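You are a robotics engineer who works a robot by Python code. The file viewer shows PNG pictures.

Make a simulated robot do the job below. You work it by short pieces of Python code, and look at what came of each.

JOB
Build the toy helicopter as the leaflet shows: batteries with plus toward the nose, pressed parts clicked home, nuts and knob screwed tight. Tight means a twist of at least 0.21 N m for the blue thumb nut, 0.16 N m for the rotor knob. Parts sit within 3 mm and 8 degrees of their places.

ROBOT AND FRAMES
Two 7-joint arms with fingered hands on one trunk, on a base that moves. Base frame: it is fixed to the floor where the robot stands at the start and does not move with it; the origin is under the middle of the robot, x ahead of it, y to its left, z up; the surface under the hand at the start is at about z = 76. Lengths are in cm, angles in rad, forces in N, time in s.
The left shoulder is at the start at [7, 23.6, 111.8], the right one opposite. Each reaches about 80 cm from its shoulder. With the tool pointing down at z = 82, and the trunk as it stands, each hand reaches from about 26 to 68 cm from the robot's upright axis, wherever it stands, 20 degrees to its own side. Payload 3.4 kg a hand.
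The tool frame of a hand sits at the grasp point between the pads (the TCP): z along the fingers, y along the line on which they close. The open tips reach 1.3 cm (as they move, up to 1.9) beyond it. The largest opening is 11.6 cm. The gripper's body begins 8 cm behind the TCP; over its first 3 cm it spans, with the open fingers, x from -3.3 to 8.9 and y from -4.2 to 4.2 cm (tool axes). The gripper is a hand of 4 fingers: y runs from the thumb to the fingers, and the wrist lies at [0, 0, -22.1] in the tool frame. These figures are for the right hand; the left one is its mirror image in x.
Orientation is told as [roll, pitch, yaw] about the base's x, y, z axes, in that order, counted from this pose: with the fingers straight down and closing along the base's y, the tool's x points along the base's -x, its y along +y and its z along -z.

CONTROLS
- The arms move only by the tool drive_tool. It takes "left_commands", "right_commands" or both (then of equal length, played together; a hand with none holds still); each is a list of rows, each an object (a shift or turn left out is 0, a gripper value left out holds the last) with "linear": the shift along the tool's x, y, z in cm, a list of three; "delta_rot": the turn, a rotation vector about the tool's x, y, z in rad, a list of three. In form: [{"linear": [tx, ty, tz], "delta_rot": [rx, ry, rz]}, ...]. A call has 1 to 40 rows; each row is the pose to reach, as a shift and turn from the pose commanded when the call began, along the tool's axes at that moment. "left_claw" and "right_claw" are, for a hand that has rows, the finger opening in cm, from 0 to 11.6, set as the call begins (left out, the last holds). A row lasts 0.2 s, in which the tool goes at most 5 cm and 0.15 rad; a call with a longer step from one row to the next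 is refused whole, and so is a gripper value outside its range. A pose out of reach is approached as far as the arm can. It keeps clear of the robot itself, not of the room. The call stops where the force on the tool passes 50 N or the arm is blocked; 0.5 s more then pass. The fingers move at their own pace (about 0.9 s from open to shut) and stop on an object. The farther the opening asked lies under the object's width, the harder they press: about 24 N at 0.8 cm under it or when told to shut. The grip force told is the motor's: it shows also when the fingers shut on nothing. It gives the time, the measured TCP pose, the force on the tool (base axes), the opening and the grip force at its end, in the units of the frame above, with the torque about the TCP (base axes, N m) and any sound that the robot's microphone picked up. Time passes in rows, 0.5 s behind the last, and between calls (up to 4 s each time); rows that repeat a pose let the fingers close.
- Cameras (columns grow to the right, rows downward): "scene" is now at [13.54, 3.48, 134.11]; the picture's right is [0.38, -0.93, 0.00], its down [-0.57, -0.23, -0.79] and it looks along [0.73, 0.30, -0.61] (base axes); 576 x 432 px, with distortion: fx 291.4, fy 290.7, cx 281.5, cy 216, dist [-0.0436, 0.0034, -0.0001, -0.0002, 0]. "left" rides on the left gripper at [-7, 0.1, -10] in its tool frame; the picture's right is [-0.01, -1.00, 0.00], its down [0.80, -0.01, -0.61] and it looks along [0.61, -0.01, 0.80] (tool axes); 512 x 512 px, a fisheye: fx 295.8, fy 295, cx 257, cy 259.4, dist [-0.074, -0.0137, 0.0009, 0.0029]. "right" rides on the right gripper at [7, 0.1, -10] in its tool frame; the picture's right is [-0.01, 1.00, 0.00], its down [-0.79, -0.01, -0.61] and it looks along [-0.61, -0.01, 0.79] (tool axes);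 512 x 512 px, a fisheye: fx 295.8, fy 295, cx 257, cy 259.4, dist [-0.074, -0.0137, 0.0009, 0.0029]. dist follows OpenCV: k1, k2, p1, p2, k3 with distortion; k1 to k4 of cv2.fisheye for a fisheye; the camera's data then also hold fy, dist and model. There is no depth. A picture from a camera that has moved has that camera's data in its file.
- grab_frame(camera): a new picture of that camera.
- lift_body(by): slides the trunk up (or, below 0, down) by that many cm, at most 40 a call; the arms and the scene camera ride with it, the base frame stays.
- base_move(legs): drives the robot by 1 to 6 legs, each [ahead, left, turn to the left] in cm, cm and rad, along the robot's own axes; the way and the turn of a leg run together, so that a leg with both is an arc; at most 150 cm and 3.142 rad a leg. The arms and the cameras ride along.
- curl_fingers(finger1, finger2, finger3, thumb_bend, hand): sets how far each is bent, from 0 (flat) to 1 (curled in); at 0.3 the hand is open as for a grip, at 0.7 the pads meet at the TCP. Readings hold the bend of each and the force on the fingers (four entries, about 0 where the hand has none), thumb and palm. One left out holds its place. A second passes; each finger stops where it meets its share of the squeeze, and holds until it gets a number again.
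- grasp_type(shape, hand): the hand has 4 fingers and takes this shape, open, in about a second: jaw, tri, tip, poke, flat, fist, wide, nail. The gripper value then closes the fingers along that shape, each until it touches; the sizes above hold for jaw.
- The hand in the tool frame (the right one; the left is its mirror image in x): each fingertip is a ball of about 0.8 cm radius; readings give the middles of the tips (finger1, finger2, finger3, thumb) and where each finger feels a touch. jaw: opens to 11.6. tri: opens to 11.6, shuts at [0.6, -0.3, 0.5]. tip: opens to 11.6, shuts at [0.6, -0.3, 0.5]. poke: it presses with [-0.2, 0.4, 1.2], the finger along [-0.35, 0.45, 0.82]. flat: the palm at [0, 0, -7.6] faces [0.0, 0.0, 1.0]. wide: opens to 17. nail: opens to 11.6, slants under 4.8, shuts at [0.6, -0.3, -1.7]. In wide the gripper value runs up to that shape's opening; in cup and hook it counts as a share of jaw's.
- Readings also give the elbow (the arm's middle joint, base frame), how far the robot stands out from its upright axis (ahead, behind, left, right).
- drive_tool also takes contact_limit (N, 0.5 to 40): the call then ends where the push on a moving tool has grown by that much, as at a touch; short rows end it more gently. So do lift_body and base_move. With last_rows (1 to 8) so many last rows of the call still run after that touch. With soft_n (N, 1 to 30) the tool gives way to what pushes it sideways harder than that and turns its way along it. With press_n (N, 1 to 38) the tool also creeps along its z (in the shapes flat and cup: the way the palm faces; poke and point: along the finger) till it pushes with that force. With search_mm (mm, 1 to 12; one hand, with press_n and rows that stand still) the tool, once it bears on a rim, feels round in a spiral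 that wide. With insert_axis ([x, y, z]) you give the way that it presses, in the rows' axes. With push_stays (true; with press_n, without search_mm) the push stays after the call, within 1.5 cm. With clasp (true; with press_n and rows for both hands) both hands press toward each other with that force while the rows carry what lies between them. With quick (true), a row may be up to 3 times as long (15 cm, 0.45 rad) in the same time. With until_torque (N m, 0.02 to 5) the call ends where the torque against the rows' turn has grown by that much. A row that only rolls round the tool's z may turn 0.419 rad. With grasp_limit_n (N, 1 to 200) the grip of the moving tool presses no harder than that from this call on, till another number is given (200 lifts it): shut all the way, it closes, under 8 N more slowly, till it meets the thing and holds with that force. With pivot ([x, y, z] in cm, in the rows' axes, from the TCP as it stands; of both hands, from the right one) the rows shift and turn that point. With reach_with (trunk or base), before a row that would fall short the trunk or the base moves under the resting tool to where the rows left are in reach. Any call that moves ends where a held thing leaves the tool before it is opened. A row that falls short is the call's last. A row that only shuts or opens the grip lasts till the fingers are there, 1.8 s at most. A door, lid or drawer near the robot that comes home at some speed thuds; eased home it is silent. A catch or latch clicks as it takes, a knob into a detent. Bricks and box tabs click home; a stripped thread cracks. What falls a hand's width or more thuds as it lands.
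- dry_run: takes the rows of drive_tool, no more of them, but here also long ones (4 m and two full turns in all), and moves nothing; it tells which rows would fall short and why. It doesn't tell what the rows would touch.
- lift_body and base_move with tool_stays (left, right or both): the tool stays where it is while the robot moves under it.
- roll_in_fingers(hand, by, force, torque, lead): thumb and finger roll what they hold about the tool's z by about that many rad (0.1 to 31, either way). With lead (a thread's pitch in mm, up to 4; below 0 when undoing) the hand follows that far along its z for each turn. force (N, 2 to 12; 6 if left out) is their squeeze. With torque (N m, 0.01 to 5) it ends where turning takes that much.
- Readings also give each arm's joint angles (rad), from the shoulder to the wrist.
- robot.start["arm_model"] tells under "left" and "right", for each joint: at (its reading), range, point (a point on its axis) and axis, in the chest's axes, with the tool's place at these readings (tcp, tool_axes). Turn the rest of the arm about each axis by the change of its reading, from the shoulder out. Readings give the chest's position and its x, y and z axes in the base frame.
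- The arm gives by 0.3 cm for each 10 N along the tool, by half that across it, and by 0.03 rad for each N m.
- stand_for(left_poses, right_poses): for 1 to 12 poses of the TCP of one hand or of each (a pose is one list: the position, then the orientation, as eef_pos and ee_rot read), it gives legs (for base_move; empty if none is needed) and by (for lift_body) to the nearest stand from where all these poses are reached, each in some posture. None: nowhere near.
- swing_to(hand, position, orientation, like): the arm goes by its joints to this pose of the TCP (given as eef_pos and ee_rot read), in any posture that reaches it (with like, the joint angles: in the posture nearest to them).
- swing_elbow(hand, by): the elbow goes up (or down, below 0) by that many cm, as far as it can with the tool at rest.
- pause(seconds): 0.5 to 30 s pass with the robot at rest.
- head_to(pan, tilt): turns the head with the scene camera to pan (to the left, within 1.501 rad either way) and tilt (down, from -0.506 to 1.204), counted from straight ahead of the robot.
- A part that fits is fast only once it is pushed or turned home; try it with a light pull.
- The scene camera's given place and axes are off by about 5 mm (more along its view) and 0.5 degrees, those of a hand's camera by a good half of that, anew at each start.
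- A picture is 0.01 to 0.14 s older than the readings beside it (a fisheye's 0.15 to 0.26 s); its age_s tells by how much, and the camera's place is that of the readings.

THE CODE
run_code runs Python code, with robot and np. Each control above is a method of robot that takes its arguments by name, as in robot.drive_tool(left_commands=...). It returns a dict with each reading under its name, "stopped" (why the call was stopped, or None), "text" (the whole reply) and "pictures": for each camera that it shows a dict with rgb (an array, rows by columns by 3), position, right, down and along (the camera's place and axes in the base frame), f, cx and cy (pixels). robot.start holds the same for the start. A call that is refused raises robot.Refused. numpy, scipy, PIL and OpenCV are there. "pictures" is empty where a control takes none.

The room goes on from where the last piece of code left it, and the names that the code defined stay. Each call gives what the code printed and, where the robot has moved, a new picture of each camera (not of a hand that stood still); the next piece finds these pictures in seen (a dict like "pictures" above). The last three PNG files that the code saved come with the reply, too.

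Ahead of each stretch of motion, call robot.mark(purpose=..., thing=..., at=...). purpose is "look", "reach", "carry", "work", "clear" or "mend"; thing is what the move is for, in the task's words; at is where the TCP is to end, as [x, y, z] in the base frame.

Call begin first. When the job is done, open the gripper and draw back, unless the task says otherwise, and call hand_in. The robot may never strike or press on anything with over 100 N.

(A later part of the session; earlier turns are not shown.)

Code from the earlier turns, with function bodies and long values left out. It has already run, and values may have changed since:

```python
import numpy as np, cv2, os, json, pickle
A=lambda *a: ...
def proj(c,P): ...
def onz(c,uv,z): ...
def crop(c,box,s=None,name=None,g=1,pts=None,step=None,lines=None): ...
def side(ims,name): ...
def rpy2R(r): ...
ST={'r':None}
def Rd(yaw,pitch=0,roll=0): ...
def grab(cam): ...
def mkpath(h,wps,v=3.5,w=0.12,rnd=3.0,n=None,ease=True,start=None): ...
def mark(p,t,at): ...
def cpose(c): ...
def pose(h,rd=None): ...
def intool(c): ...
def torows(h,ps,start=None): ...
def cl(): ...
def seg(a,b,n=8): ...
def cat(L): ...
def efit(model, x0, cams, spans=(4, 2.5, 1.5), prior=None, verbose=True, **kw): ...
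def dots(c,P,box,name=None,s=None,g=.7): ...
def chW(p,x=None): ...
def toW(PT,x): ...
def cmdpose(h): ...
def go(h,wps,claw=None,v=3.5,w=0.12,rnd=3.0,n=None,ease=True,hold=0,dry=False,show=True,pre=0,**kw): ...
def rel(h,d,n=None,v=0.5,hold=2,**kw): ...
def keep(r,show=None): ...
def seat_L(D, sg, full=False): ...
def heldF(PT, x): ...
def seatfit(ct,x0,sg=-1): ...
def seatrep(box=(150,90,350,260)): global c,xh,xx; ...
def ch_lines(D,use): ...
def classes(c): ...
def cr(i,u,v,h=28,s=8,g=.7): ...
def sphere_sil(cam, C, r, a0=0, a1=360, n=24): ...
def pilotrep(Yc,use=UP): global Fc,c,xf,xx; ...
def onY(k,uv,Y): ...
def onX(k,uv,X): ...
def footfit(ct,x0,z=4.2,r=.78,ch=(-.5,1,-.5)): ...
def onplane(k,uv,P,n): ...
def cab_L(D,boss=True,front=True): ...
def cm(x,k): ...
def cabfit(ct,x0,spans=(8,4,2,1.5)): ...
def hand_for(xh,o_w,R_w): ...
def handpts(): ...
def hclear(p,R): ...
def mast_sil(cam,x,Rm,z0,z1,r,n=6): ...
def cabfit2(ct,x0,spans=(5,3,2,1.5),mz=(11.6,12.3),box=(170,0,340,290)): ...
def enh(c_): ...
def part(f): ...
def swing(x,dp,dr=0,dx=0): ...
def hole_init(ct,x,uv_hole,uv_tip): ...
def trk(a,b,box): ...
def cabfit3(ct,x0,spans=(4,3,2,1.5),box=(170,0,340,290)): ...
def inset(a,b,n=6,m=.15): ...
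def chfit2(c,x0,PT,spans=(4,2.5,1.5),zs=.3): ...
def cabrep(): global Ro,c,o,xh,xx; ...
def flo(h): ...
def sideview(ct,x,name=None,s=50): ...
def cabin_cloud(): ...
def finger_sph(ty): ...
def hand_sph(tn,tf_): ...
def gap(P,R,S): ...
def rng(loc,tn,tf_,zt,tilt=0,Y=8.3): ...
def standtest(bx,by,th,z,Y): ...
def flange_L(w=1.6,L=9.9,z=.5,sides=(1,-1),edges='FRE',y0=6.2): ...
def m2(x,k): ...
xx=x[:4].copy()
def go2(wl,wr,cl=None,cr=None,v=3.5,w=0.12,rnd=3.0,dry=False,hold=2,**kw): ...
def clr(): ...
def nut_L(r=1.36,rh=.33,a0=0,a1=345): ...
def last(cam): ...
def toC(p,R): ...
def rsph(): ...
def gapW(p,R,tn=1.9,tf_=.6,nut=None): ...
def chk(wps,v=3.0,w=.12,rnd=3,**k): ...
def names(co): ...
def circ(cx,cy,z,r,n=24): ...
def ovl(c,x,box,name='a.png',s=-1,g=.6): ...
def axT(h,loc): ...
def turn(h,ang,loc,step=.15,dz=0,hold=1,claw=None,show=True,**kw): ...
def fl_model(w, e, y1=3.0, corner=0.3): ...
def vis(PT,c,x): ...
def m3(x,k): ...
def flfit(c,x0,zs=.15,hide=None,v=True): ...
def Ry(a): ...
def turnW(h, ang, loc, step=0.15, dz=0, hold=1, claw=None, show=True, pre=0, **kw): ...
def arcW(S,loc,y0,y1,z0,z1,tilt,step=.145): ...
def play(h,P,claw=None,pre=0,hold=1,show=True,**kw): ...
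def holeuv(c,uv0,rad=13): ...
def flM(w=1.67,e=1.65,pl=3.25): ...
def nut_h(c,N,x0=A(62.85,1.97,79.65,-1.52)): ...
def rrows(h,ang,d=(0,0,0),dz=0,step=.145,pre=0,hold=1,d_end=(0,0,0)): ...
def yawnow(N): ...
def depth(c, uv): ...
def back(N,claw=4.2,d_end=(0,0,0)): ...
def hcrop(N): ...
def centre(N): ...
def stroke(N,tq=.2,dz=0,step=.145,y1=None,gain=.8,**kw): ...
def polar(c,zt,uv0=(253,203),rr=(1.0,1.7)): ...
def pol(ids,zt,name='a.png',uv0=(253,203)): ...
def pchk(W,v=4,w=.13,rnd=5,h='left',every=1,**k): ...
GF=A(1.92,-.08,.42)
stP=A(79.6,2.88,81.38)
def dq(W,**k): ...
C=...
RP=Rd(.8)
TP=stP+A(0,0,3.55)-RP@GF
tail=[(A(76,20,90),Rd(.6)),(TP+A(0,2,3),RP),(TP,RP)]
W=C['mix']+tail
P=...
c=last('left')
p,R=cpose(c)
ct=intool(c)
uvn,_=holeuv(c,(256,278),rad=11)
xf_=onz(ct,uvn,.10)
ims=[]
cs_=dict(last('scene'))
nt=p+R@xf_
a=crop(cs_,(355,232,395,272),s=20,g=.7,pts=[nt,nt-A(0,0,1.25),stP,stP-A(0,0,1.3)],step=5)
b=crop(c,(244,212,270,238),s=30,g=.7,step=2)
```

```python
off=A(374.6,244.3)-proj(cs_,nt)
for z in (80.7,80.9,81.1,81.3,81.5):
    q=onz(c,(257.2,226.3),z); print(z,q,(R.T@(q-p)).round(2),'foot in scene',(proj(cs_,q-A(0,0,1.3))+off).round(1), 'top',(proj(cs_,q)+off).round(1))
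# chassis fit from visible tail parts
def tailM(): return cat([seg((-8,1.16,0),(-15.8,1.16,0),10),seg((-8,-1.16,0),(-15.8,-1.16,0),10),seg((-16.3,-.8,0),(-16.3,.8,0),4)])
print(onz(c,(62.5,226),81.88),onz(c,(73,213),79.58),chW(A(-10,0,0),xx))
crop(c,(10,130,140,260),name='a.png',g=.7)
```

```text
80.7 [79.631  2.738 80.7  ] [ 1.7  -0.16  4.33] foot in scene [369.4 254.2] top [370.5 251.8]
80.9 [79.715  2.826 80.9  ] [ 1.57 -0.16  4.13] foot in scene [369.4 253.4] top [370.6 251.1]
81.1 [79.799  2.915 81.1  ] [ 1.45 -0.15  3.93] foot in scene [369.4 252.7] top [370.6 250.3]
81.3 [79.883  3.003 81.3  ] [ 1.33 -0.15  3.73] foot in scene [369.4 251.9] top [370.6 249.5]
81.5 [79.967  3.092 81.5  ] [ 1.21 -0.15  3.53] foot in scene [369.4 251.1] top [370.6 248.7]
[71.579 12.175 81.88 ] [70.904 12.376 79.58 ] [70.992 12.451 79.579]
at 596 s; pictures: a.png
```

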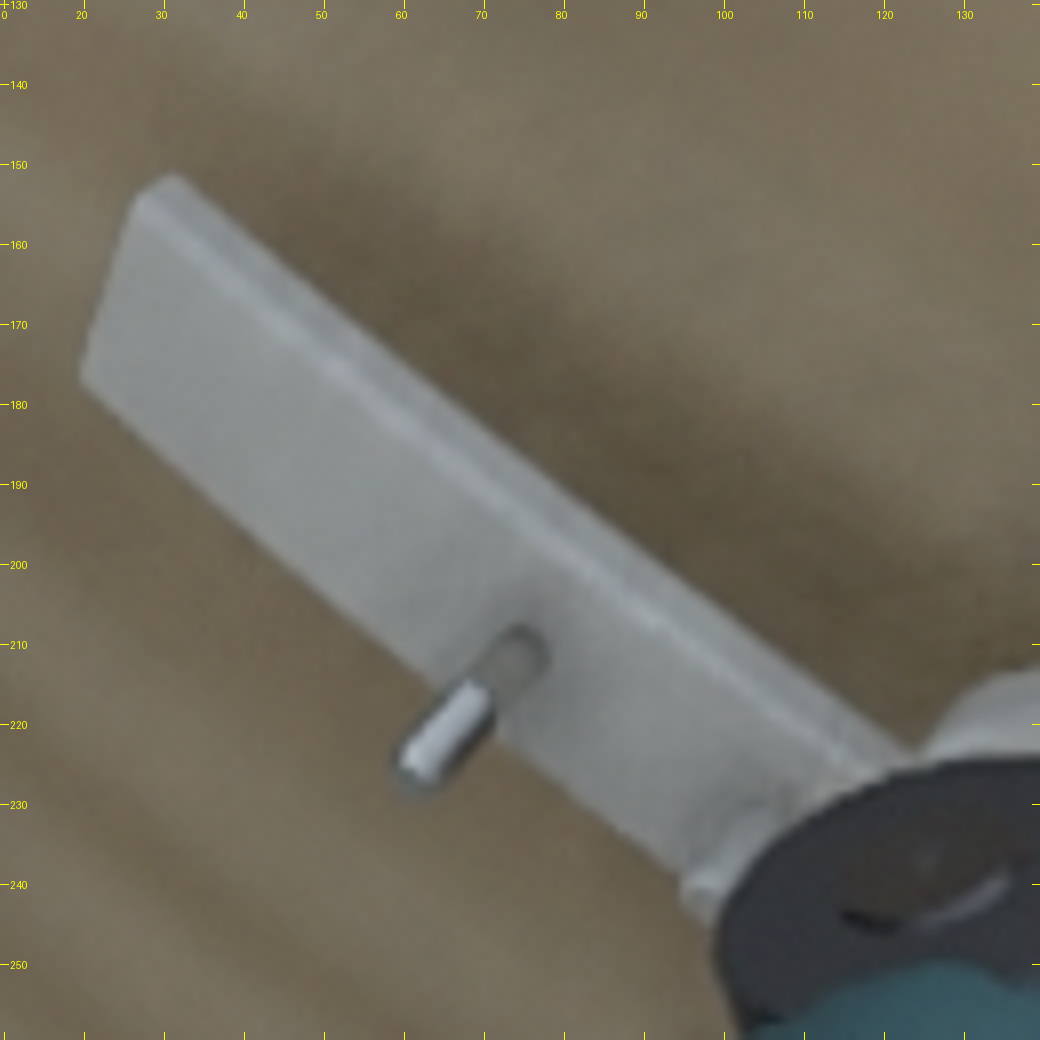

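```python
c0=last('left')
rows=[dict(linear=[-.42*k,-.06*k,0]) for k in (.5,1,1,1)]
r=keep(robot.drive_tool(left_commands=rows),'left')
grab('left'); c=last('left'); p,R=cpose(c); print(p)
ims=[]
for k in range(4): grab('scene'); ims.append(last('scene')['rgb'].astype(np.float32))
cs_=dict(last('scene')); cs_['rgb']=np.mean(ims,0).astype(np.uint8)
side([crop(cs_,(360,235,385,260),s=30,g=.7,step=2),crop(c,(240,212,274,246),s=24,g=.7,step=2)],'a.png')
```

```text
t 596.7 | base [25.82, -3.38, -0.15] chest z 127.4 
  left [80.93, 4.38, 85.19] [-0.002, 0.0, 0.798] F [0.2, 0.1, 0.1] T [0.0, 0.01, -0.01] w 0.51 gf 11.9 ff [0.1, 10.3, 10.4, 0.1, 0.1, 0.1] tip
    tips [[-1.89, 0.68, 0.47], [1.93, 1.77, 0.41], [1.93, -1.82, 0.36], [-1.85, -0.4, 0.45]] q [0.916, 0.435, -1.157, 1.211, -2.154, 1.45, 0.063] elb [58.79, 25.09, 112.25]
  > left_mean force: [0.25, 0.0, -0.15]
  > left_touch: [-, [1.85, 1.24, 0.37], [1.92, -1.39, 0.4], -]
  > right_touch: [[1.76, 4.15, 0.59], [-1.94, 5.07, 0.48], [-1.93, -5.26, 0.46], [1.76, -4.36, 0.52]]
[81.084  4.377 85.121]
at 597 s; pictures: scene, left, a.png
```

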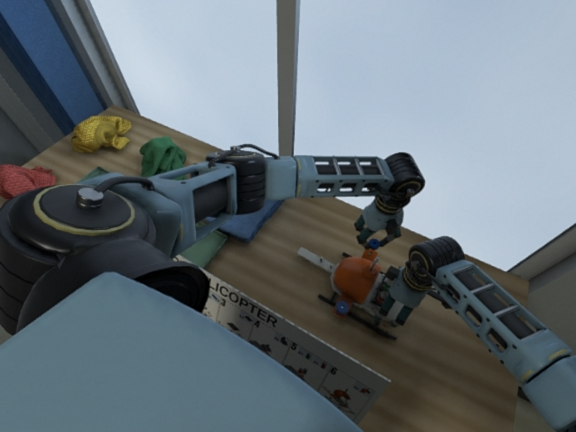

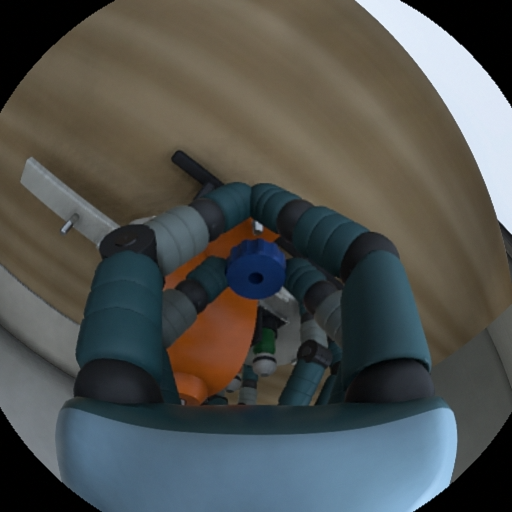

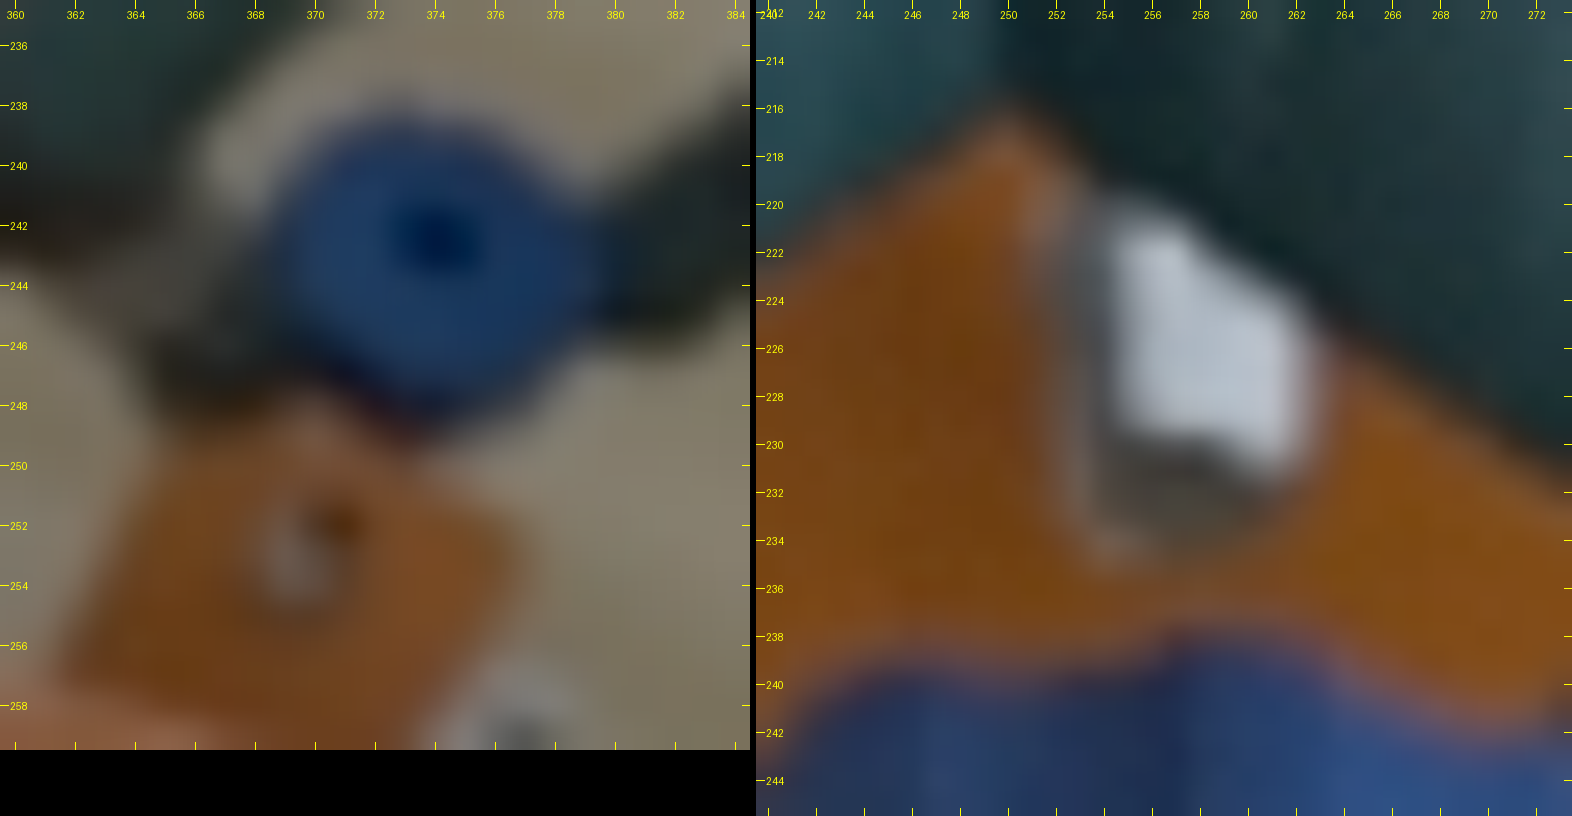

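```python
for zn in (.1,-.3):
    xf2=onz(intool(c),uvn,zn); nt=p+R@xf2; off=A(374.0,242.5)-proj(cs_,nt); print('nut',xf2,off)
    for z in (80.7,80.9,81.1,81.3,81.5):
        q=onz(c,(257.4,232.2),z); print(z,(R.T@(q-p)-xf2).round(2),'top',(proj(cs_,q)+off).round(1),'foot',(proj(cs_,q-A(0,0,1.3))+off).round(1))
# scene offset as seen on the chassis itself
for nm,P_ in (('stbd nut',chW(A(0,-8.3,1.62),xx)),('mast',chW(A(1.75,0,13.85),xx)),('port foot',chW(A(0,8.3,.5),xx)),('tail',chW(A(-10,0,2.3),xx))): print(nm,proj(cs_,P_).round(1))
crop(cs_,(295,225,405,335),name='a.png',g=.7,step=5)
```

```text
nut [ 1.871 -0.089  0.1  ] [4.164 0.784]
80.7 [ 0.29 -0.08  4.33] top [370.6 251.9] foot [369.5 254.2]
80.9 [ 0.16 -0.08  4.13] top [370.6 251.1] foot [369.5 253.4]
81.1 [ 0.03 -0.08  3.93] top [370.6 250.3] foot [369.5 252.7]
81.3 [-0.1  -0.08  3.73] top [370.6 249.5] foot [369.5 251.9]
81.5 [-0.22 -0.08  3.53] top [370.6 248.7] foot [369.5 251.1]
nut [ 1.517 -0.086 -0.3  ] [4.3   2.815]
80.7 [ 0.64 -0.09  4.73] top [370.8 253.9] foot [369.6 256.3]
80.9 [ 0.51 -0.08  4.53] top [370.8 253.1] foot [369.6 255.5]
81.1 [ 0.39 -0.08  4.33] top [370.8 252.3] foot [369.6 254.7]
81.3 [ 0.26 -0.08  4.13] top [370.8 251.5] foot [369.6 253.9]
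81.5 [ 0.13 -0.08  3.93] top [370.8 250.7] foot [369.6 253.1]
stbd nut [338.8 303.7]
mast [373. 255.]
port foot [365.5 251.7]
tail [317.4 254.8]
at 597 s; pictures: a.png
```

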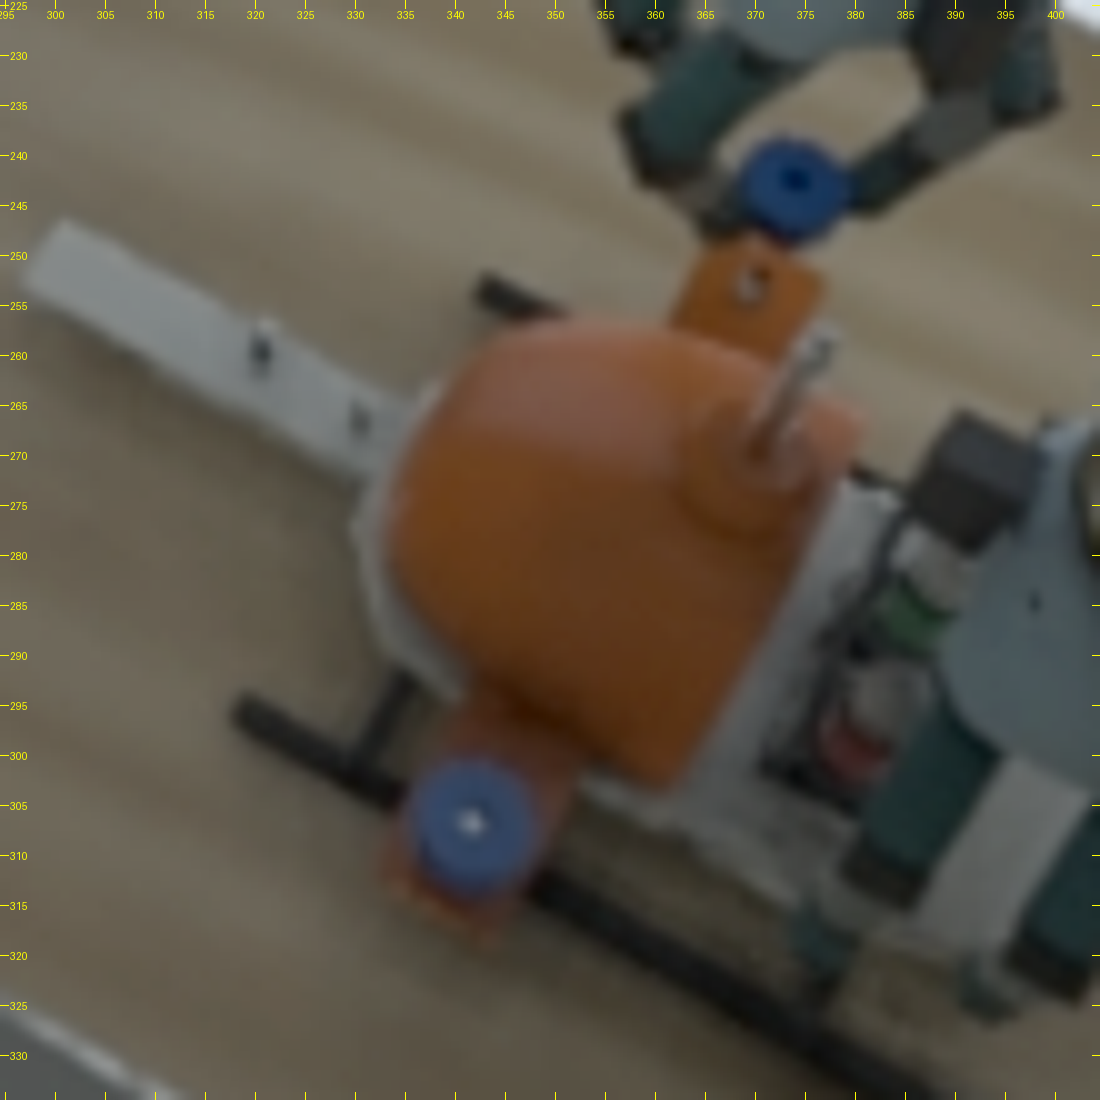

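```python
c1=last('left')
mark('carry','blue thumb nut onto the port stud',p+A(0,0,-3.6))
rows=[dict(linear=[.2*k,-.08*k,z]) for k,z in ((.6,.3),(1,.8),(1,1.4),(1,1.9),(1,2.1),(1,2.1),(1,2.1))]
r=keep(robot.drive_tool(left_commands=rows),'left')
grab('left'); c=last('left'); p,R=cpose(c); print(p)
def sceneavg(n=4):
    ims=[]
    for k in range(n): grab('scene'); ims.append(last('scene')['rgb'].astype(np.float32))
    d=dict(last('scene')); d['rgb']=np.mean(ims,0).astype(np.uint8); return d
cs2=sceneavg()
side([crop(cs2,(358,237,383,262),s=26,g=.7,step=2),crop(c,(200,160,320,300),s=6,g=.7)],'a.png')
# tail stud as a far landmark, to track the real shift of the hand
for cc in (c0,c1,c): print(cpose(cc)[0])
crop(c,(0,130,140,290),name='b.png',g=.7)
```

```text
t 598.4 | base [25.82, -3.38, -0.15] chest z 127.4 
  left [80.95, 4.27, 83.05] [0.0, 0.0, 0.798] F [0.1, 0.1, 0.0] T [-0.01, 0.02, 0.03] w 0.51 gf 12.0 ff [0.0, 10.5, 10.4, 0.0, 0.1, 0.0] tip
    tips [[-1.89, 0.68, 0.47], [1.93, 1.77, 0.41], [1.93, -1.82, 0.36], [-1.85, -0.4, 0.45]] q [0.897, 0.408, -1.173, 1.148, -2.168, 1.401, 0.045] elb [58.87, 24.14, 111.85]
  > left_mean force: [0.27, -0.11, 0.02]
  > left_touch: [-, [1.95, 1.16, 0.46], [1.9, -1.38, 0.42], -]
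  > right_touch: [[1.73, 4.07, 0.64], [-1.89, 5.07, 0.48], [-1.84, -5.4, 0.48], [1.72, -4.43, 0.61]]
[81.061  4.402 82.99 ]
[80.699  4.057 85.033]
[81.084  4.377 85.121]
[81.061  4.402 82.99 ]
at 598 s; pictures: scene, left, a.png, b.png
```

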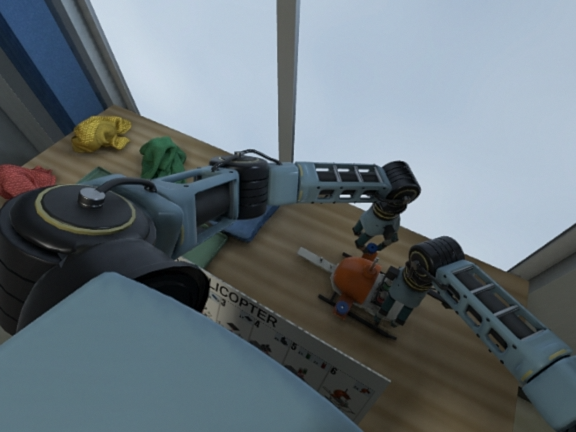

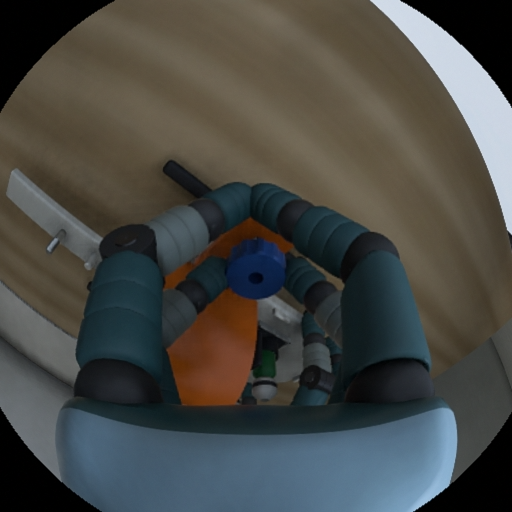

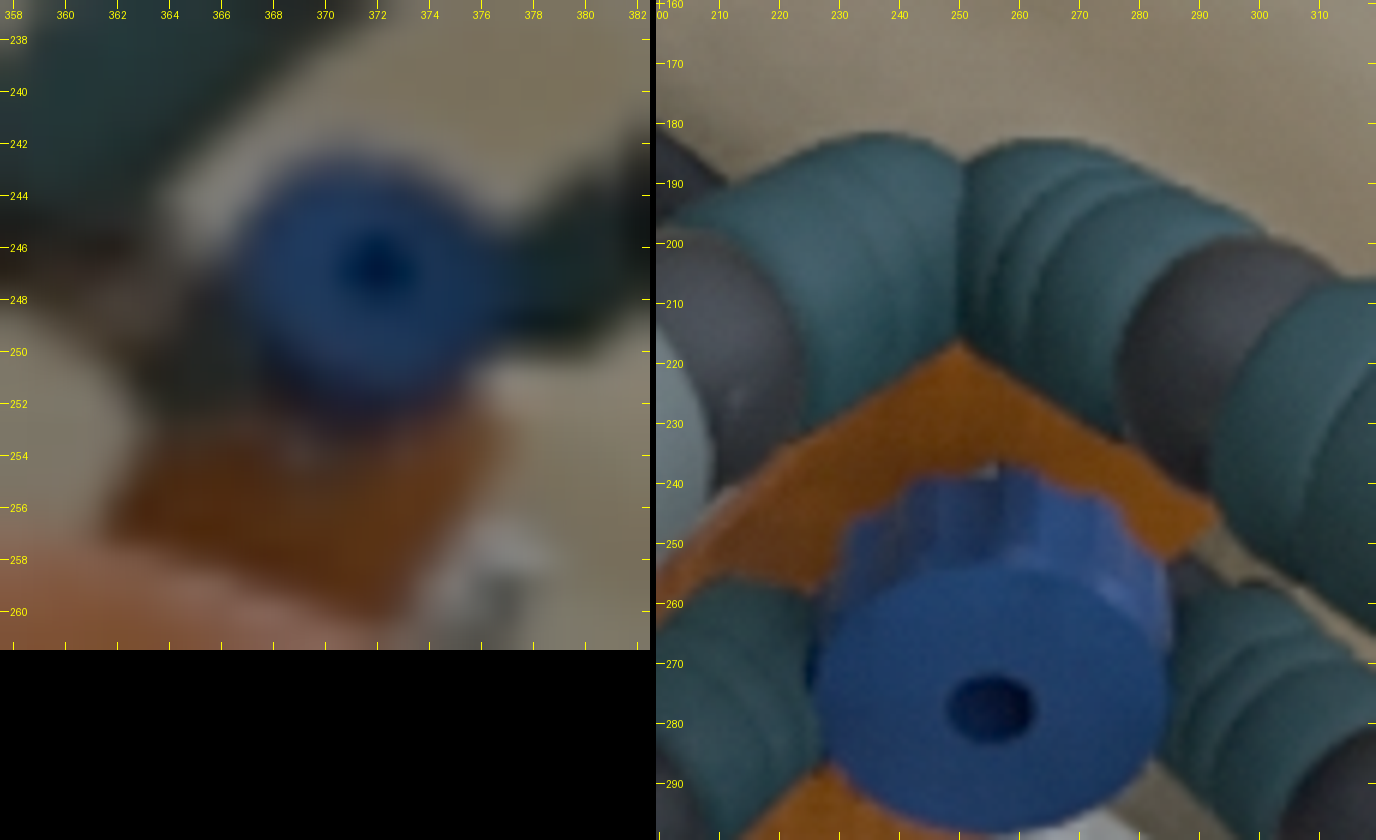

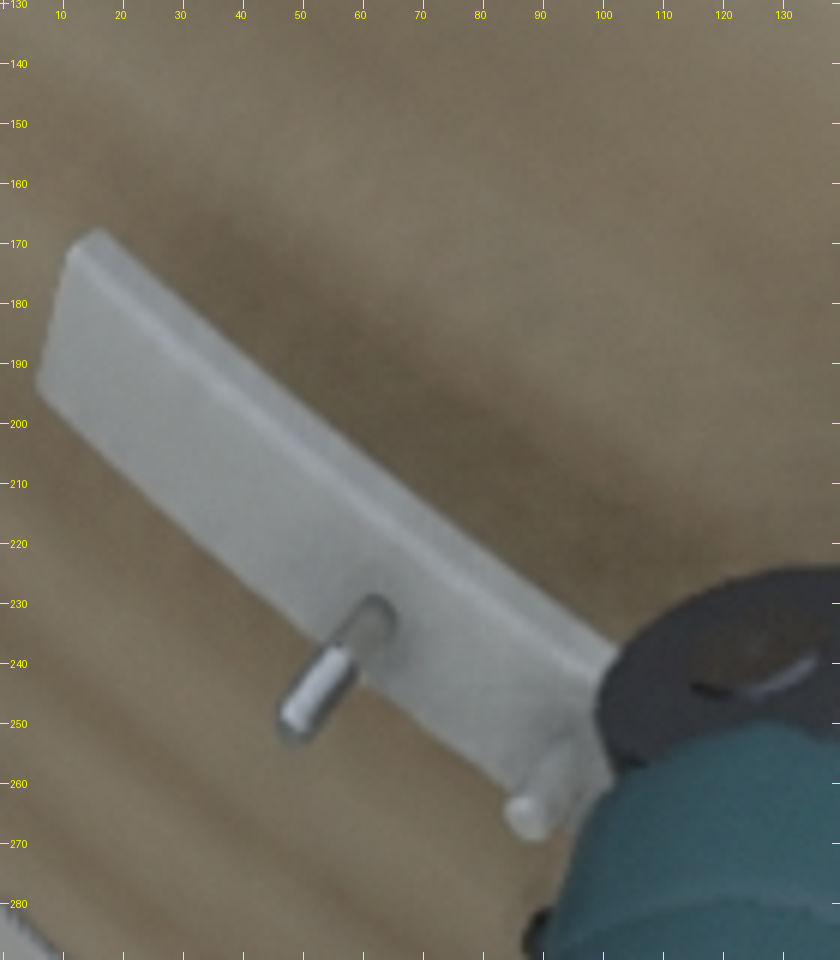

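```python
rows=[dict(linear=[.24*k,0,.1*k]) for k in (.5,1,1,1)]
r=keep(robot.drive_tool(left_commands=rows),'left')
grab('left'); c=last('left'); p,R=cpose(c); print(p)
cs2=sceneavg()
side([crop(cs2,(358,237,383,262),s=26,g=.7,step=2),crop(c,(236,220,276,260),s=18,g=.7,step=2)],'a.png')
```

```text
t 599.2 | base [25.82, -3.38, -0.15] chest z 127.4 
  left [80.9, 4.03, 82.75] [-0.002, 0.0, 0.798] F [0.2, -0.1, -0.2] T [0.04, 0.02, -0.01] w 0.51 gf 12.2 ff [0.0, 10.5, 10.4, 0.0, 0.0, 0.0] tip
    tips [[-1.89, 0.68, 0.47], [1.93, 1.77, 0.41], [1.93, -1.82, 0.36], [-1.85, -0.4, 0.45]] q [0.895, 0.405, -1.175, 1.152, -2.169, 1.4, 0.049] elb [58.71, 24.3, 111.76]
  > left_mean force: [0.24, 0.17, -0.38]
  > left_touch: [-, [1.92, 1.28, 0.46], [1.82, -1.42, 0.41], -]
  > right_touch: [[1.7, 4.09, 0.67], [-1.92, 5.1, 0.52], [-1.8, -5.32, 0.47], [1.71, -4.31, 0.46]]
[80.834  4.158 82.89 ]
at 599 s; pictures: scene, a.png
```

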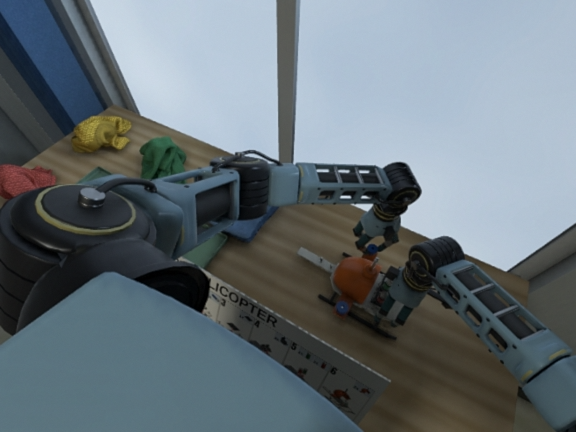

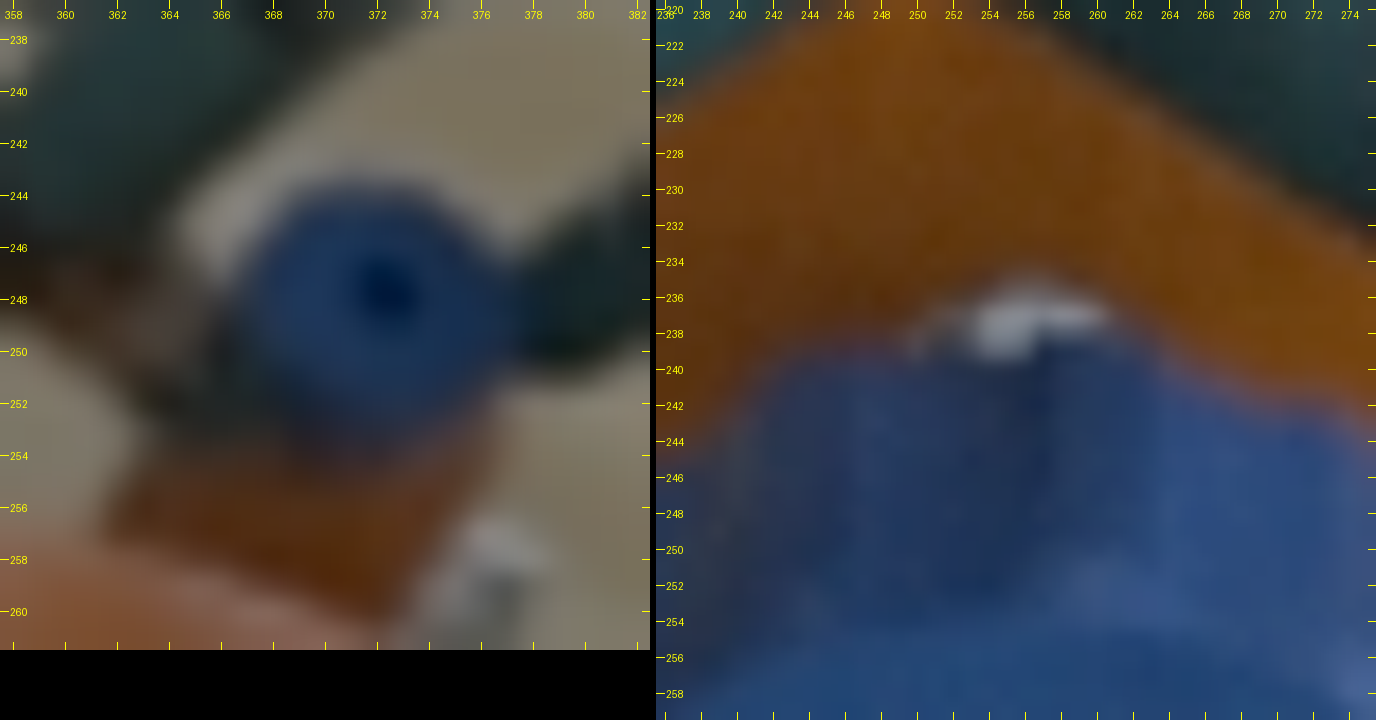

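```python
rows=[dict(linear=[0,0,z]) for z in np.arange(.15,1.96,.15).tolist()]
r=keep(robot.drive_tool(left_commands=rows,contact_limit=2.5),'left')
grab('left'); c=last('left'); p,R=cpose(c); print(p)
cs2=sceneavg()
side([crop(cs2,(358,237,383,262),s=26,g=.7,step=2),crop(c,(200,190,320,310),s=6,g=.7)],'a.png')
```

```text
t 601.8 | base [25.82, -3.38, -0.15] chest z 127.39 | STOP: stopped in row 10 (left hand): the force on the tool changed by as much as was asked; the commanded pose now l
  left [80.83, 4.12, 81.75] [-0.002, 0.0, 0.798] F [0.8, -1.0, 0.5] T [-0.03, -0.01, 0.0] w 0.51 gf 11.7 ff [0.1, 10.1, 11.4, 0.1, 0.0, 0.1] tip
    tips [[-1.89, 0.68, 0.47], [1.93, 1.77, 0.41], [1.93, -1.82, 0.36], [-1.85, -0.4, 0.45]] q [0.885, 0.393, -1.182, 1.119, -2.175, 1.372, 0.038] elb [58.54, 23.87, 111.63]
  > left_touch: [-, [1.92, 1.2, 0.38], [1.99, -1.37, 0.4], -]
  > right_touch: [[1.68, 4.09, 0.58], [-1.92, 5.16, 0.51], [-1.89, -5.29, 0.53], [1.68, -4.37, 0.48]]
[80.859  4.219 81.808]
at 602 s; pictures: scene, left, a.png
```

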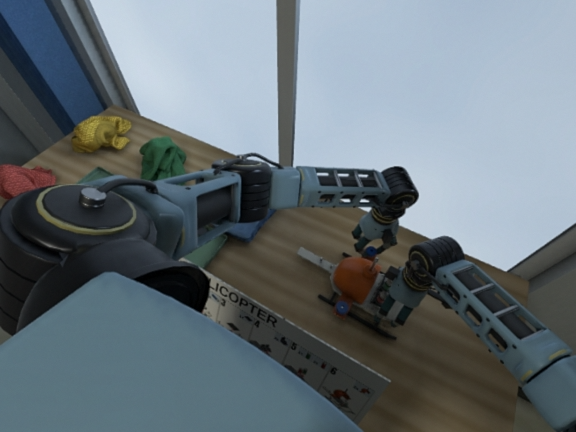

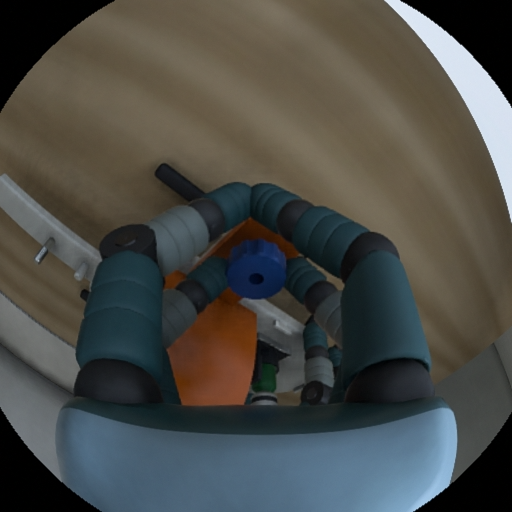

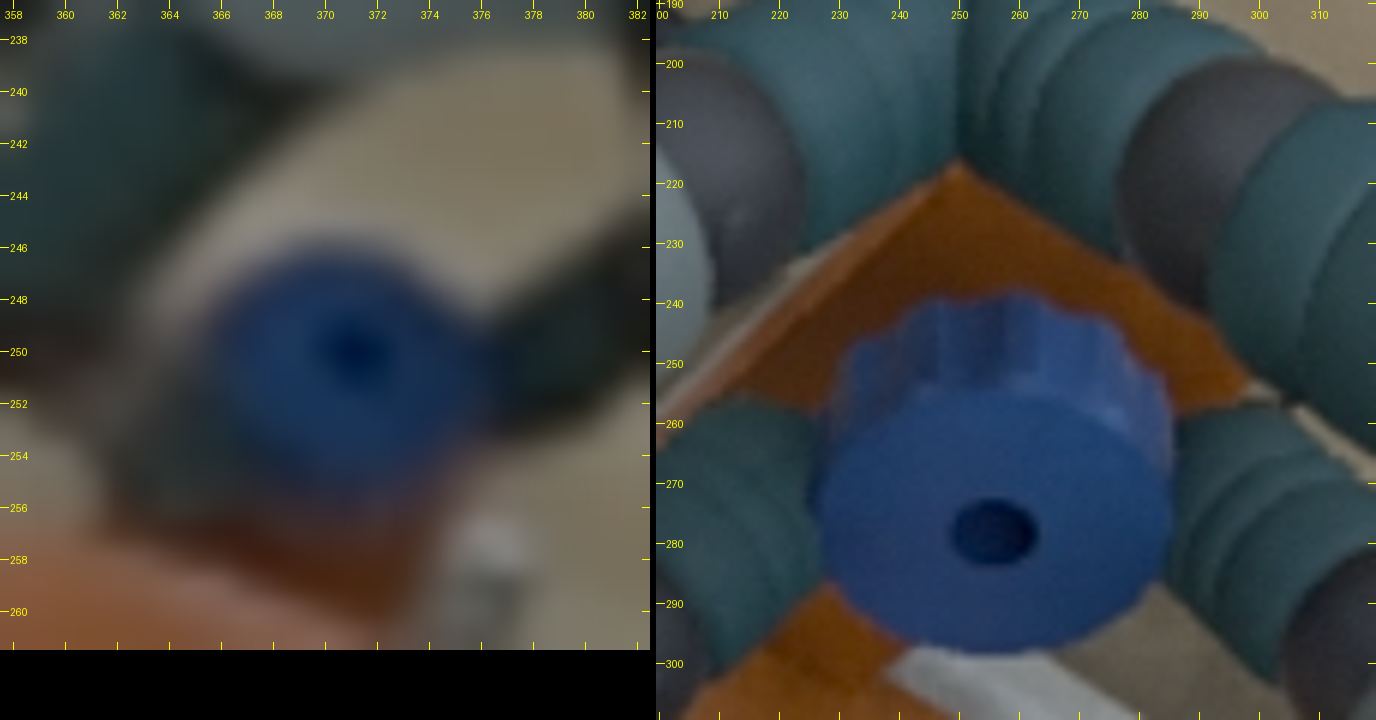

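```python
def centre(N):
    grab('left'); c=last('left'); p,R=cpose(c); rad=N.get('rad',13); uv,n_=holeuv(c,N['uv'],rad); uv,n_=holeuv(c,uv,rad); q=onz(c,uv,N['ztop']); g=p+R@N['loc']
    zr=(A(ST['r']['left_eef_pos'])+R@N['loc'])[2]; zg=(zr+g[2])/2
    N['d']=A(*np.clip((q-g)[:2],-.45,.45),np.clip(N['zg']-zg,-.2,.3)); N['q']=q
    print('  open: uv',uv.round(1),n_,'nut',q.round(2),'d',N['d'].round(2),'zg',round(zg,2),'stud edge',depth(c,uv) if rad==13 else ''); N['c']=c; N['huv']=uv
    return c
NP=dict(ztop=82.1,zmin=81.6,zg=81.35,y0=.85,y1=-.6,loc=A(1.62,-.09,.42),uv=A(255.,276.),rad=11,n=0,d=np.zeros(3))
mark('work','screw the blue thumb nut on the port stud',pose('left')[0])
rows=rrows('left',yawnow(NP)-NP['y1'],hold=2)
r=keep(robot.drive_tool(left_commands=rows,pivot=NP['loc'].tolist(),press_n=2.5,until_torque=.2),'left'); print(axT('left',NP['loc'])); NP['n']=1
IM=[]
if not r['stopped']:
    grab('left'); IM.append(crop(last('left'),(190,200,320,320),s=4,g=.7))
    back(NP,d_end=(0,0,.05)); NP['loc']=A(1.92,-.05,.42); c=centre(NP); IM.append(crop(c,(190,200,320,320),s=4,g=.7))
    side(IM,'a.png')
```

```text
t 604.5 | base [25.82, -3.38, -0.15] chest z 127.4 
  left [81.06, 2.07, 81.79] [0.003, 0.01, -0.599] F [0.2, 0.4, 0.1] T [-0.05, 0.01, 0.02] w 0.51 gf 11.7 ff [0.0, 11.5, 10.7, 0.1, 0.0, 0.0] tip
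    tips [[-1.89, 0.68, 0.47], [1.93, 1.77, 0.41], [1.93, -1.82, 0.36], [-1.85, -0.4, 0.45]] q [1.0, 0.335, -1.37, 1.028, -2.042, 1.307, -1.314] elb [59.99, 21.87, 113.48]
  > left_mean force: [1.07, 0.58, 2.0]
  > left_touch: [-, [1.82, 1.16, 0.44], [1.94, -1.39, 0.36], -]
  > right_touch: [[1.73, 4.12, 0.63], [-1.95, 5.09, 0.5], [-1.84, -5.37, 0.54], [1.79, -4.42, 0.52]]
(array([-0.069, -0.014,  0.037]), array([1.07, 0.58, 2.  ]))
  open: uv [259.  278.8] 142 nut [79.76  2.9  82.1 ] d [ 0.11 -0.07 -0.06] zg 81.41 stud edge 
  open: uv [259.  278.8] 143 nut [79.76  2.9  82.1 ] d [ 0.33  0.13 -0.07] zg 81.42 stud edge
at 608 s; pictures: scene, left, a.png
```

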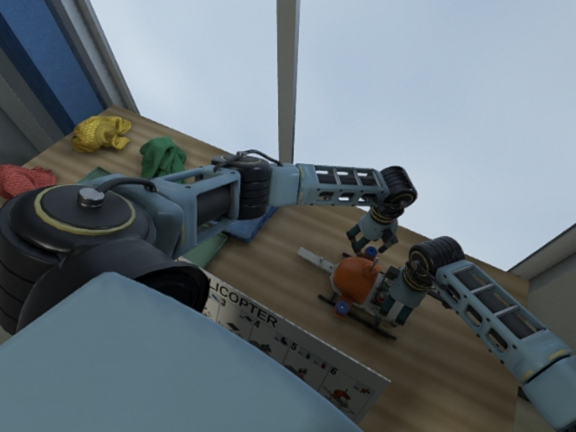

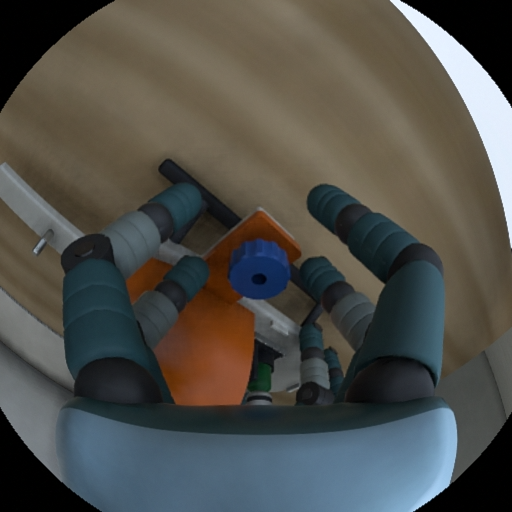

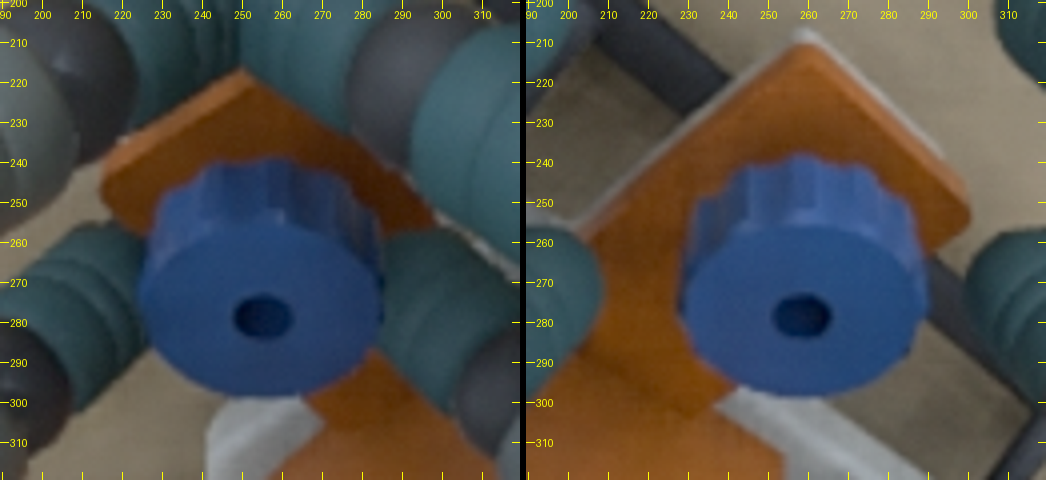

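```python
MP=cat([seg((1.6,1.3,0),(1.6,.3,0),5),seg((-1.6,1.3,-.5),(-1.6,-1.2,-.5),8),seg((-1.3,1.6,-.5),(1.3,1.6,-.5),10)])
def nut_hP(N):
    c=N['c']; x1=efit(lambda x,k:toW(MP,x),A(N['q'][0],N['q'][1],80.15,-1.51),[c],spans=(7,3,2),prior=[1,1,.01,.003],verbose=False)
    o=A(c['position']); d=onz(c,N['huv'],80)-o; d/=np.linalg.norm(d); t=((x1[:2]-o[:2])@d[:2])/(d[:2]@d[:2]); q=o+t*d; N['x1']=x1
    return round(q[2]-x1[2],2),(q[:2]-x1[:2]).round(2)
print(nut_hP(NP)); IM=[dots(NP['c'],toW(MP,NP['x1'])[0],(190,200,320,320),s=4)]
for i in range(3):
    r=stroke(NP,tq=.2,press_n=2.5); NP['ztop']+=.01
    if r['stopped']: break
    c=back(NP); print('    h',nut_hP(NP))
IM.append(dots(NP['c'],toW(MP,NP['x1'])[0],(190,200,320,320),s=4)); side(IM,'a.png')
```

```text
(np.float64(1.9), array([ 0.01, -0.01]))
 stroke 2 yaw -0.603 Tz 0.034 F [-0.4  1.1  3.1] ff [0.0, 11.4, 10.6, 0.0, 0.0] touch [None, [1.9, 1.13, 0.38], [1.8, -1.43, 0.41], None] | right -0.06 |  []
  open: uv [254. 288.] 139 nut [79.98  3.02 82.07] d [0.04 0.13 0.3 ] zg 81.02 stud edge 
    h (np.float64(1.84), array([ 0.01, -0.01]))
 stroke 3 yaw -0.595 Tz 0.008 F [ 0.7 -1.8 -0.3] ff [0.1, 9.5, 10.9, 0.0, 0.1] touch [None, [1.81, 1.24, 0.37], [1.99, -1.41, 0.5], None] | right -0.04 |  []
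  open: uv [255.2 287.6] 138 nut [79.86  3.07 82.04] d [-0.    0.01  0.28] zg 81.07 stud edge 
    h (np.float64(1.85), array([ 0.01, -0.01]))
 stroke 4 yaw -0.603 Tz 0.071 F [ 2.7 -1.7  2.1] ff [0.0, 10.9, 10.6, 0.0, 0.0] touch [None, [2.04, 1.29, 0.43], [1.95, -1.45, 0.45], None] | right -0.04 |  []
  open: uv [254.9 290. ] 140 nut [79.81  3.13 82.01] d [0.06 0.1  0.3 ] zg 80.9 stud edge 
    h (np.float64(1.81), array([ 0.01, -0.01]))
at 630 s; pictures: scene, left, a.png
```

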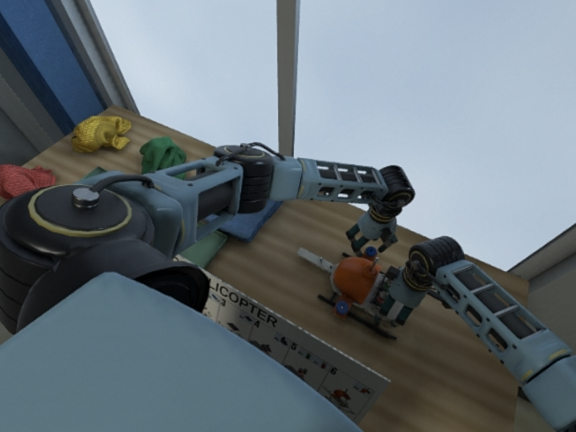

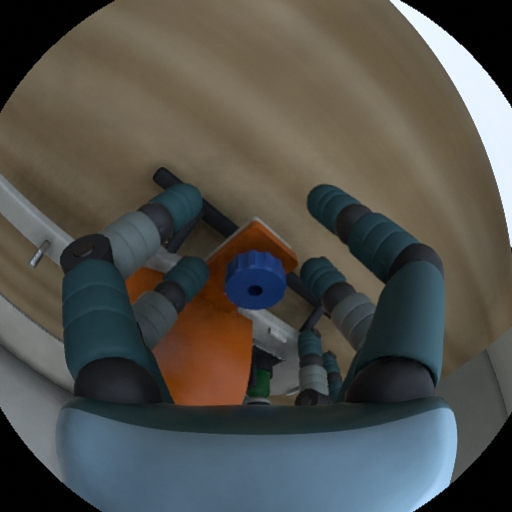

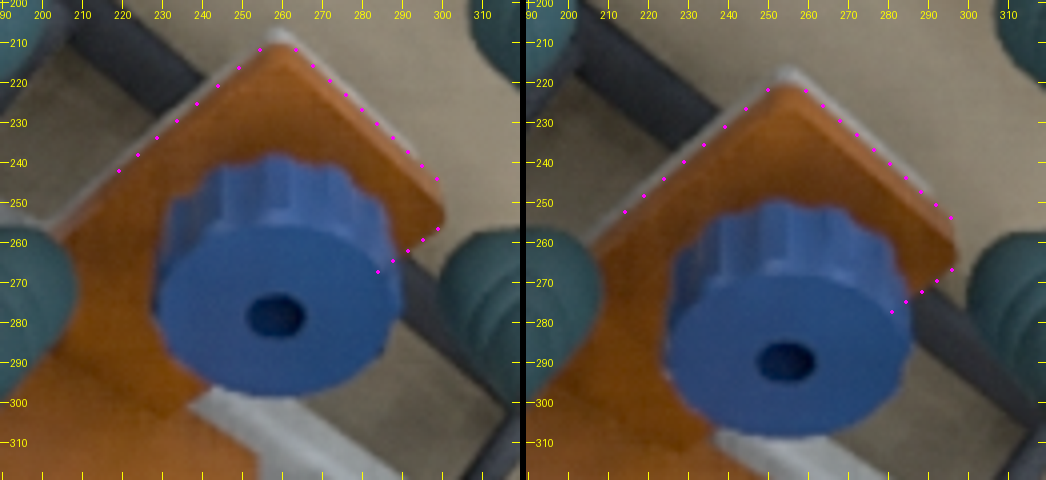

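```python
r=rel('left',(0,0,.38),v=.4,hold=1,show=False); NP.update(ztop=81.96,zg=81.3,zmin=81.45,uv=A(255.,283.)); centre(NP)
def run(N,n,hf,tq=.17):
    for i in range(n):
        r=stroke(N,tq=tq)
        if r['stopped']: return True
        back(N); h=hf(N); print('    h',h[0]); N['ztop']=.5*N['ztop']+.5*(N['zf']+h[0]); N['uv']=N['huv']
    return False
NP['zf']=80.15
done=run(NP,7,nut_hP)
grab('left'); crop(last('left'),(190,200,320,320),name='a.png',s=5,g=.7)
```

```text
open: uv [254.7 287.2] 137 nut [79.66  2.78 81.96] d [-0.21 -0.2  -0.06] zg 81.36 stud edge 
 stroke 5 yaw -0.601 Tz 0.039 F [-2.7  1.  -1.5] ff [0.0, 9.8, 10.5, 0.0, 0.1] touch [None, [1.9, 1.46, 0.36], [1.84, -1.29, 0.47], None] | right -0.16 |  []
  open: uv [257.8 277.7] 141 nut [79.75  2.87 81.92] d [ 0.15  0.   -0.2 ] zg 81.55 stud edge 
    h 1.86
 stroke 6 yaw -0.6 Tz 0.024 F [-1.7  1.9 -0.2] ff [0.1, 11.0, 9.4, 0.0, 0.1] touch [None, [1.82, 1.31, 0.4], [1.83, -1.28, 0.43], None] | right -0.13 |  []
  open: uv [255. 281.] 137 nut [79.74  2.85 81.92] d [-0.02 -0.01 -0.11] zg 81.41 stud edge 
    h 1.86
 stroke 7 yaw -0.609 Tz 0.06 F [-2.   3.8  0.5] ff [0.0, 11.2, 8.8, 0.1, 0.0] touch [None, [1.8, 1.34, 0.46], [1.99, -1.27, 0.34], None] | right -0.19 |  []
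  open: uv [258.  280.2] 138 nut [79.94  2.85 81.93] d [ 0.23  0.08 -0.05] zg 81.35 stud edge 
    h 1.77
 stroke 8 yaw -0.597 Tz 0.02 F [ 1.2  0.5 -0.5] ff [0.1, 11.3, 9.9, 0.0, 0.1] touch [None, [1.79, 1.34, 0.32], [2.0, -1.41, 0.38], None] | right -0.18 |  []
  open: uv [255.2 285.6] 142 nut [79.84  2.96 81.88] d [-0.09 -0.1   0.1 ] zg 81.2 stud edge 
    h 1.82
 stroke 9 yaw -0.603 Tz 0.018 F [-1.3  0.7 -0.5] ff [0.1, 11.5, 10.8, 0.0, 0.0] touch [None, [1.73, 1.32, 0.56], [2.04, -1.47, 0.5], None] | right -0.17 |  []
  open: uv [255.9 283. ] 140 nut [79.88  3.13 81.89] d [0.11 0.1  0.13] zg 81.17 stud edge 
    h 1.73
 stroke 10 yaw -0.597 Tz 0.038 F [-1.2  1.2 -1.4] ff [0.0, 9.3, 10.0, 0.1, 0.0] touch [None, [1.89, 1.21, 0.44], [1.84, -1.33, 0.44], None] | right -0.1 |  []
  open: uv [254.1 283. ] 137 nut [79.79  3.04 81.84] d [-0.12 -0.06 -0.09] zg 81.39 stud edge 
    h 1.76
 stroke 11 yaw -0.593 Tz 0.05 F [-2.2  0.1 -0.2] ff [0.0, 10.0, 11.5, 0.0, 0.1] touch [None, [1.92, 1.29, 0.4], [1.79, -1.34, 0.43], None] | right -0.14 |  []
  open: uv [257.3 282. ] 143 nut [79.73  2.93 81.84] d [ 0.07 -0.06 -0.02] zg 81.32 stud edge 
    h 1.76
at 683 s; pictures: scene, left, a.png
```

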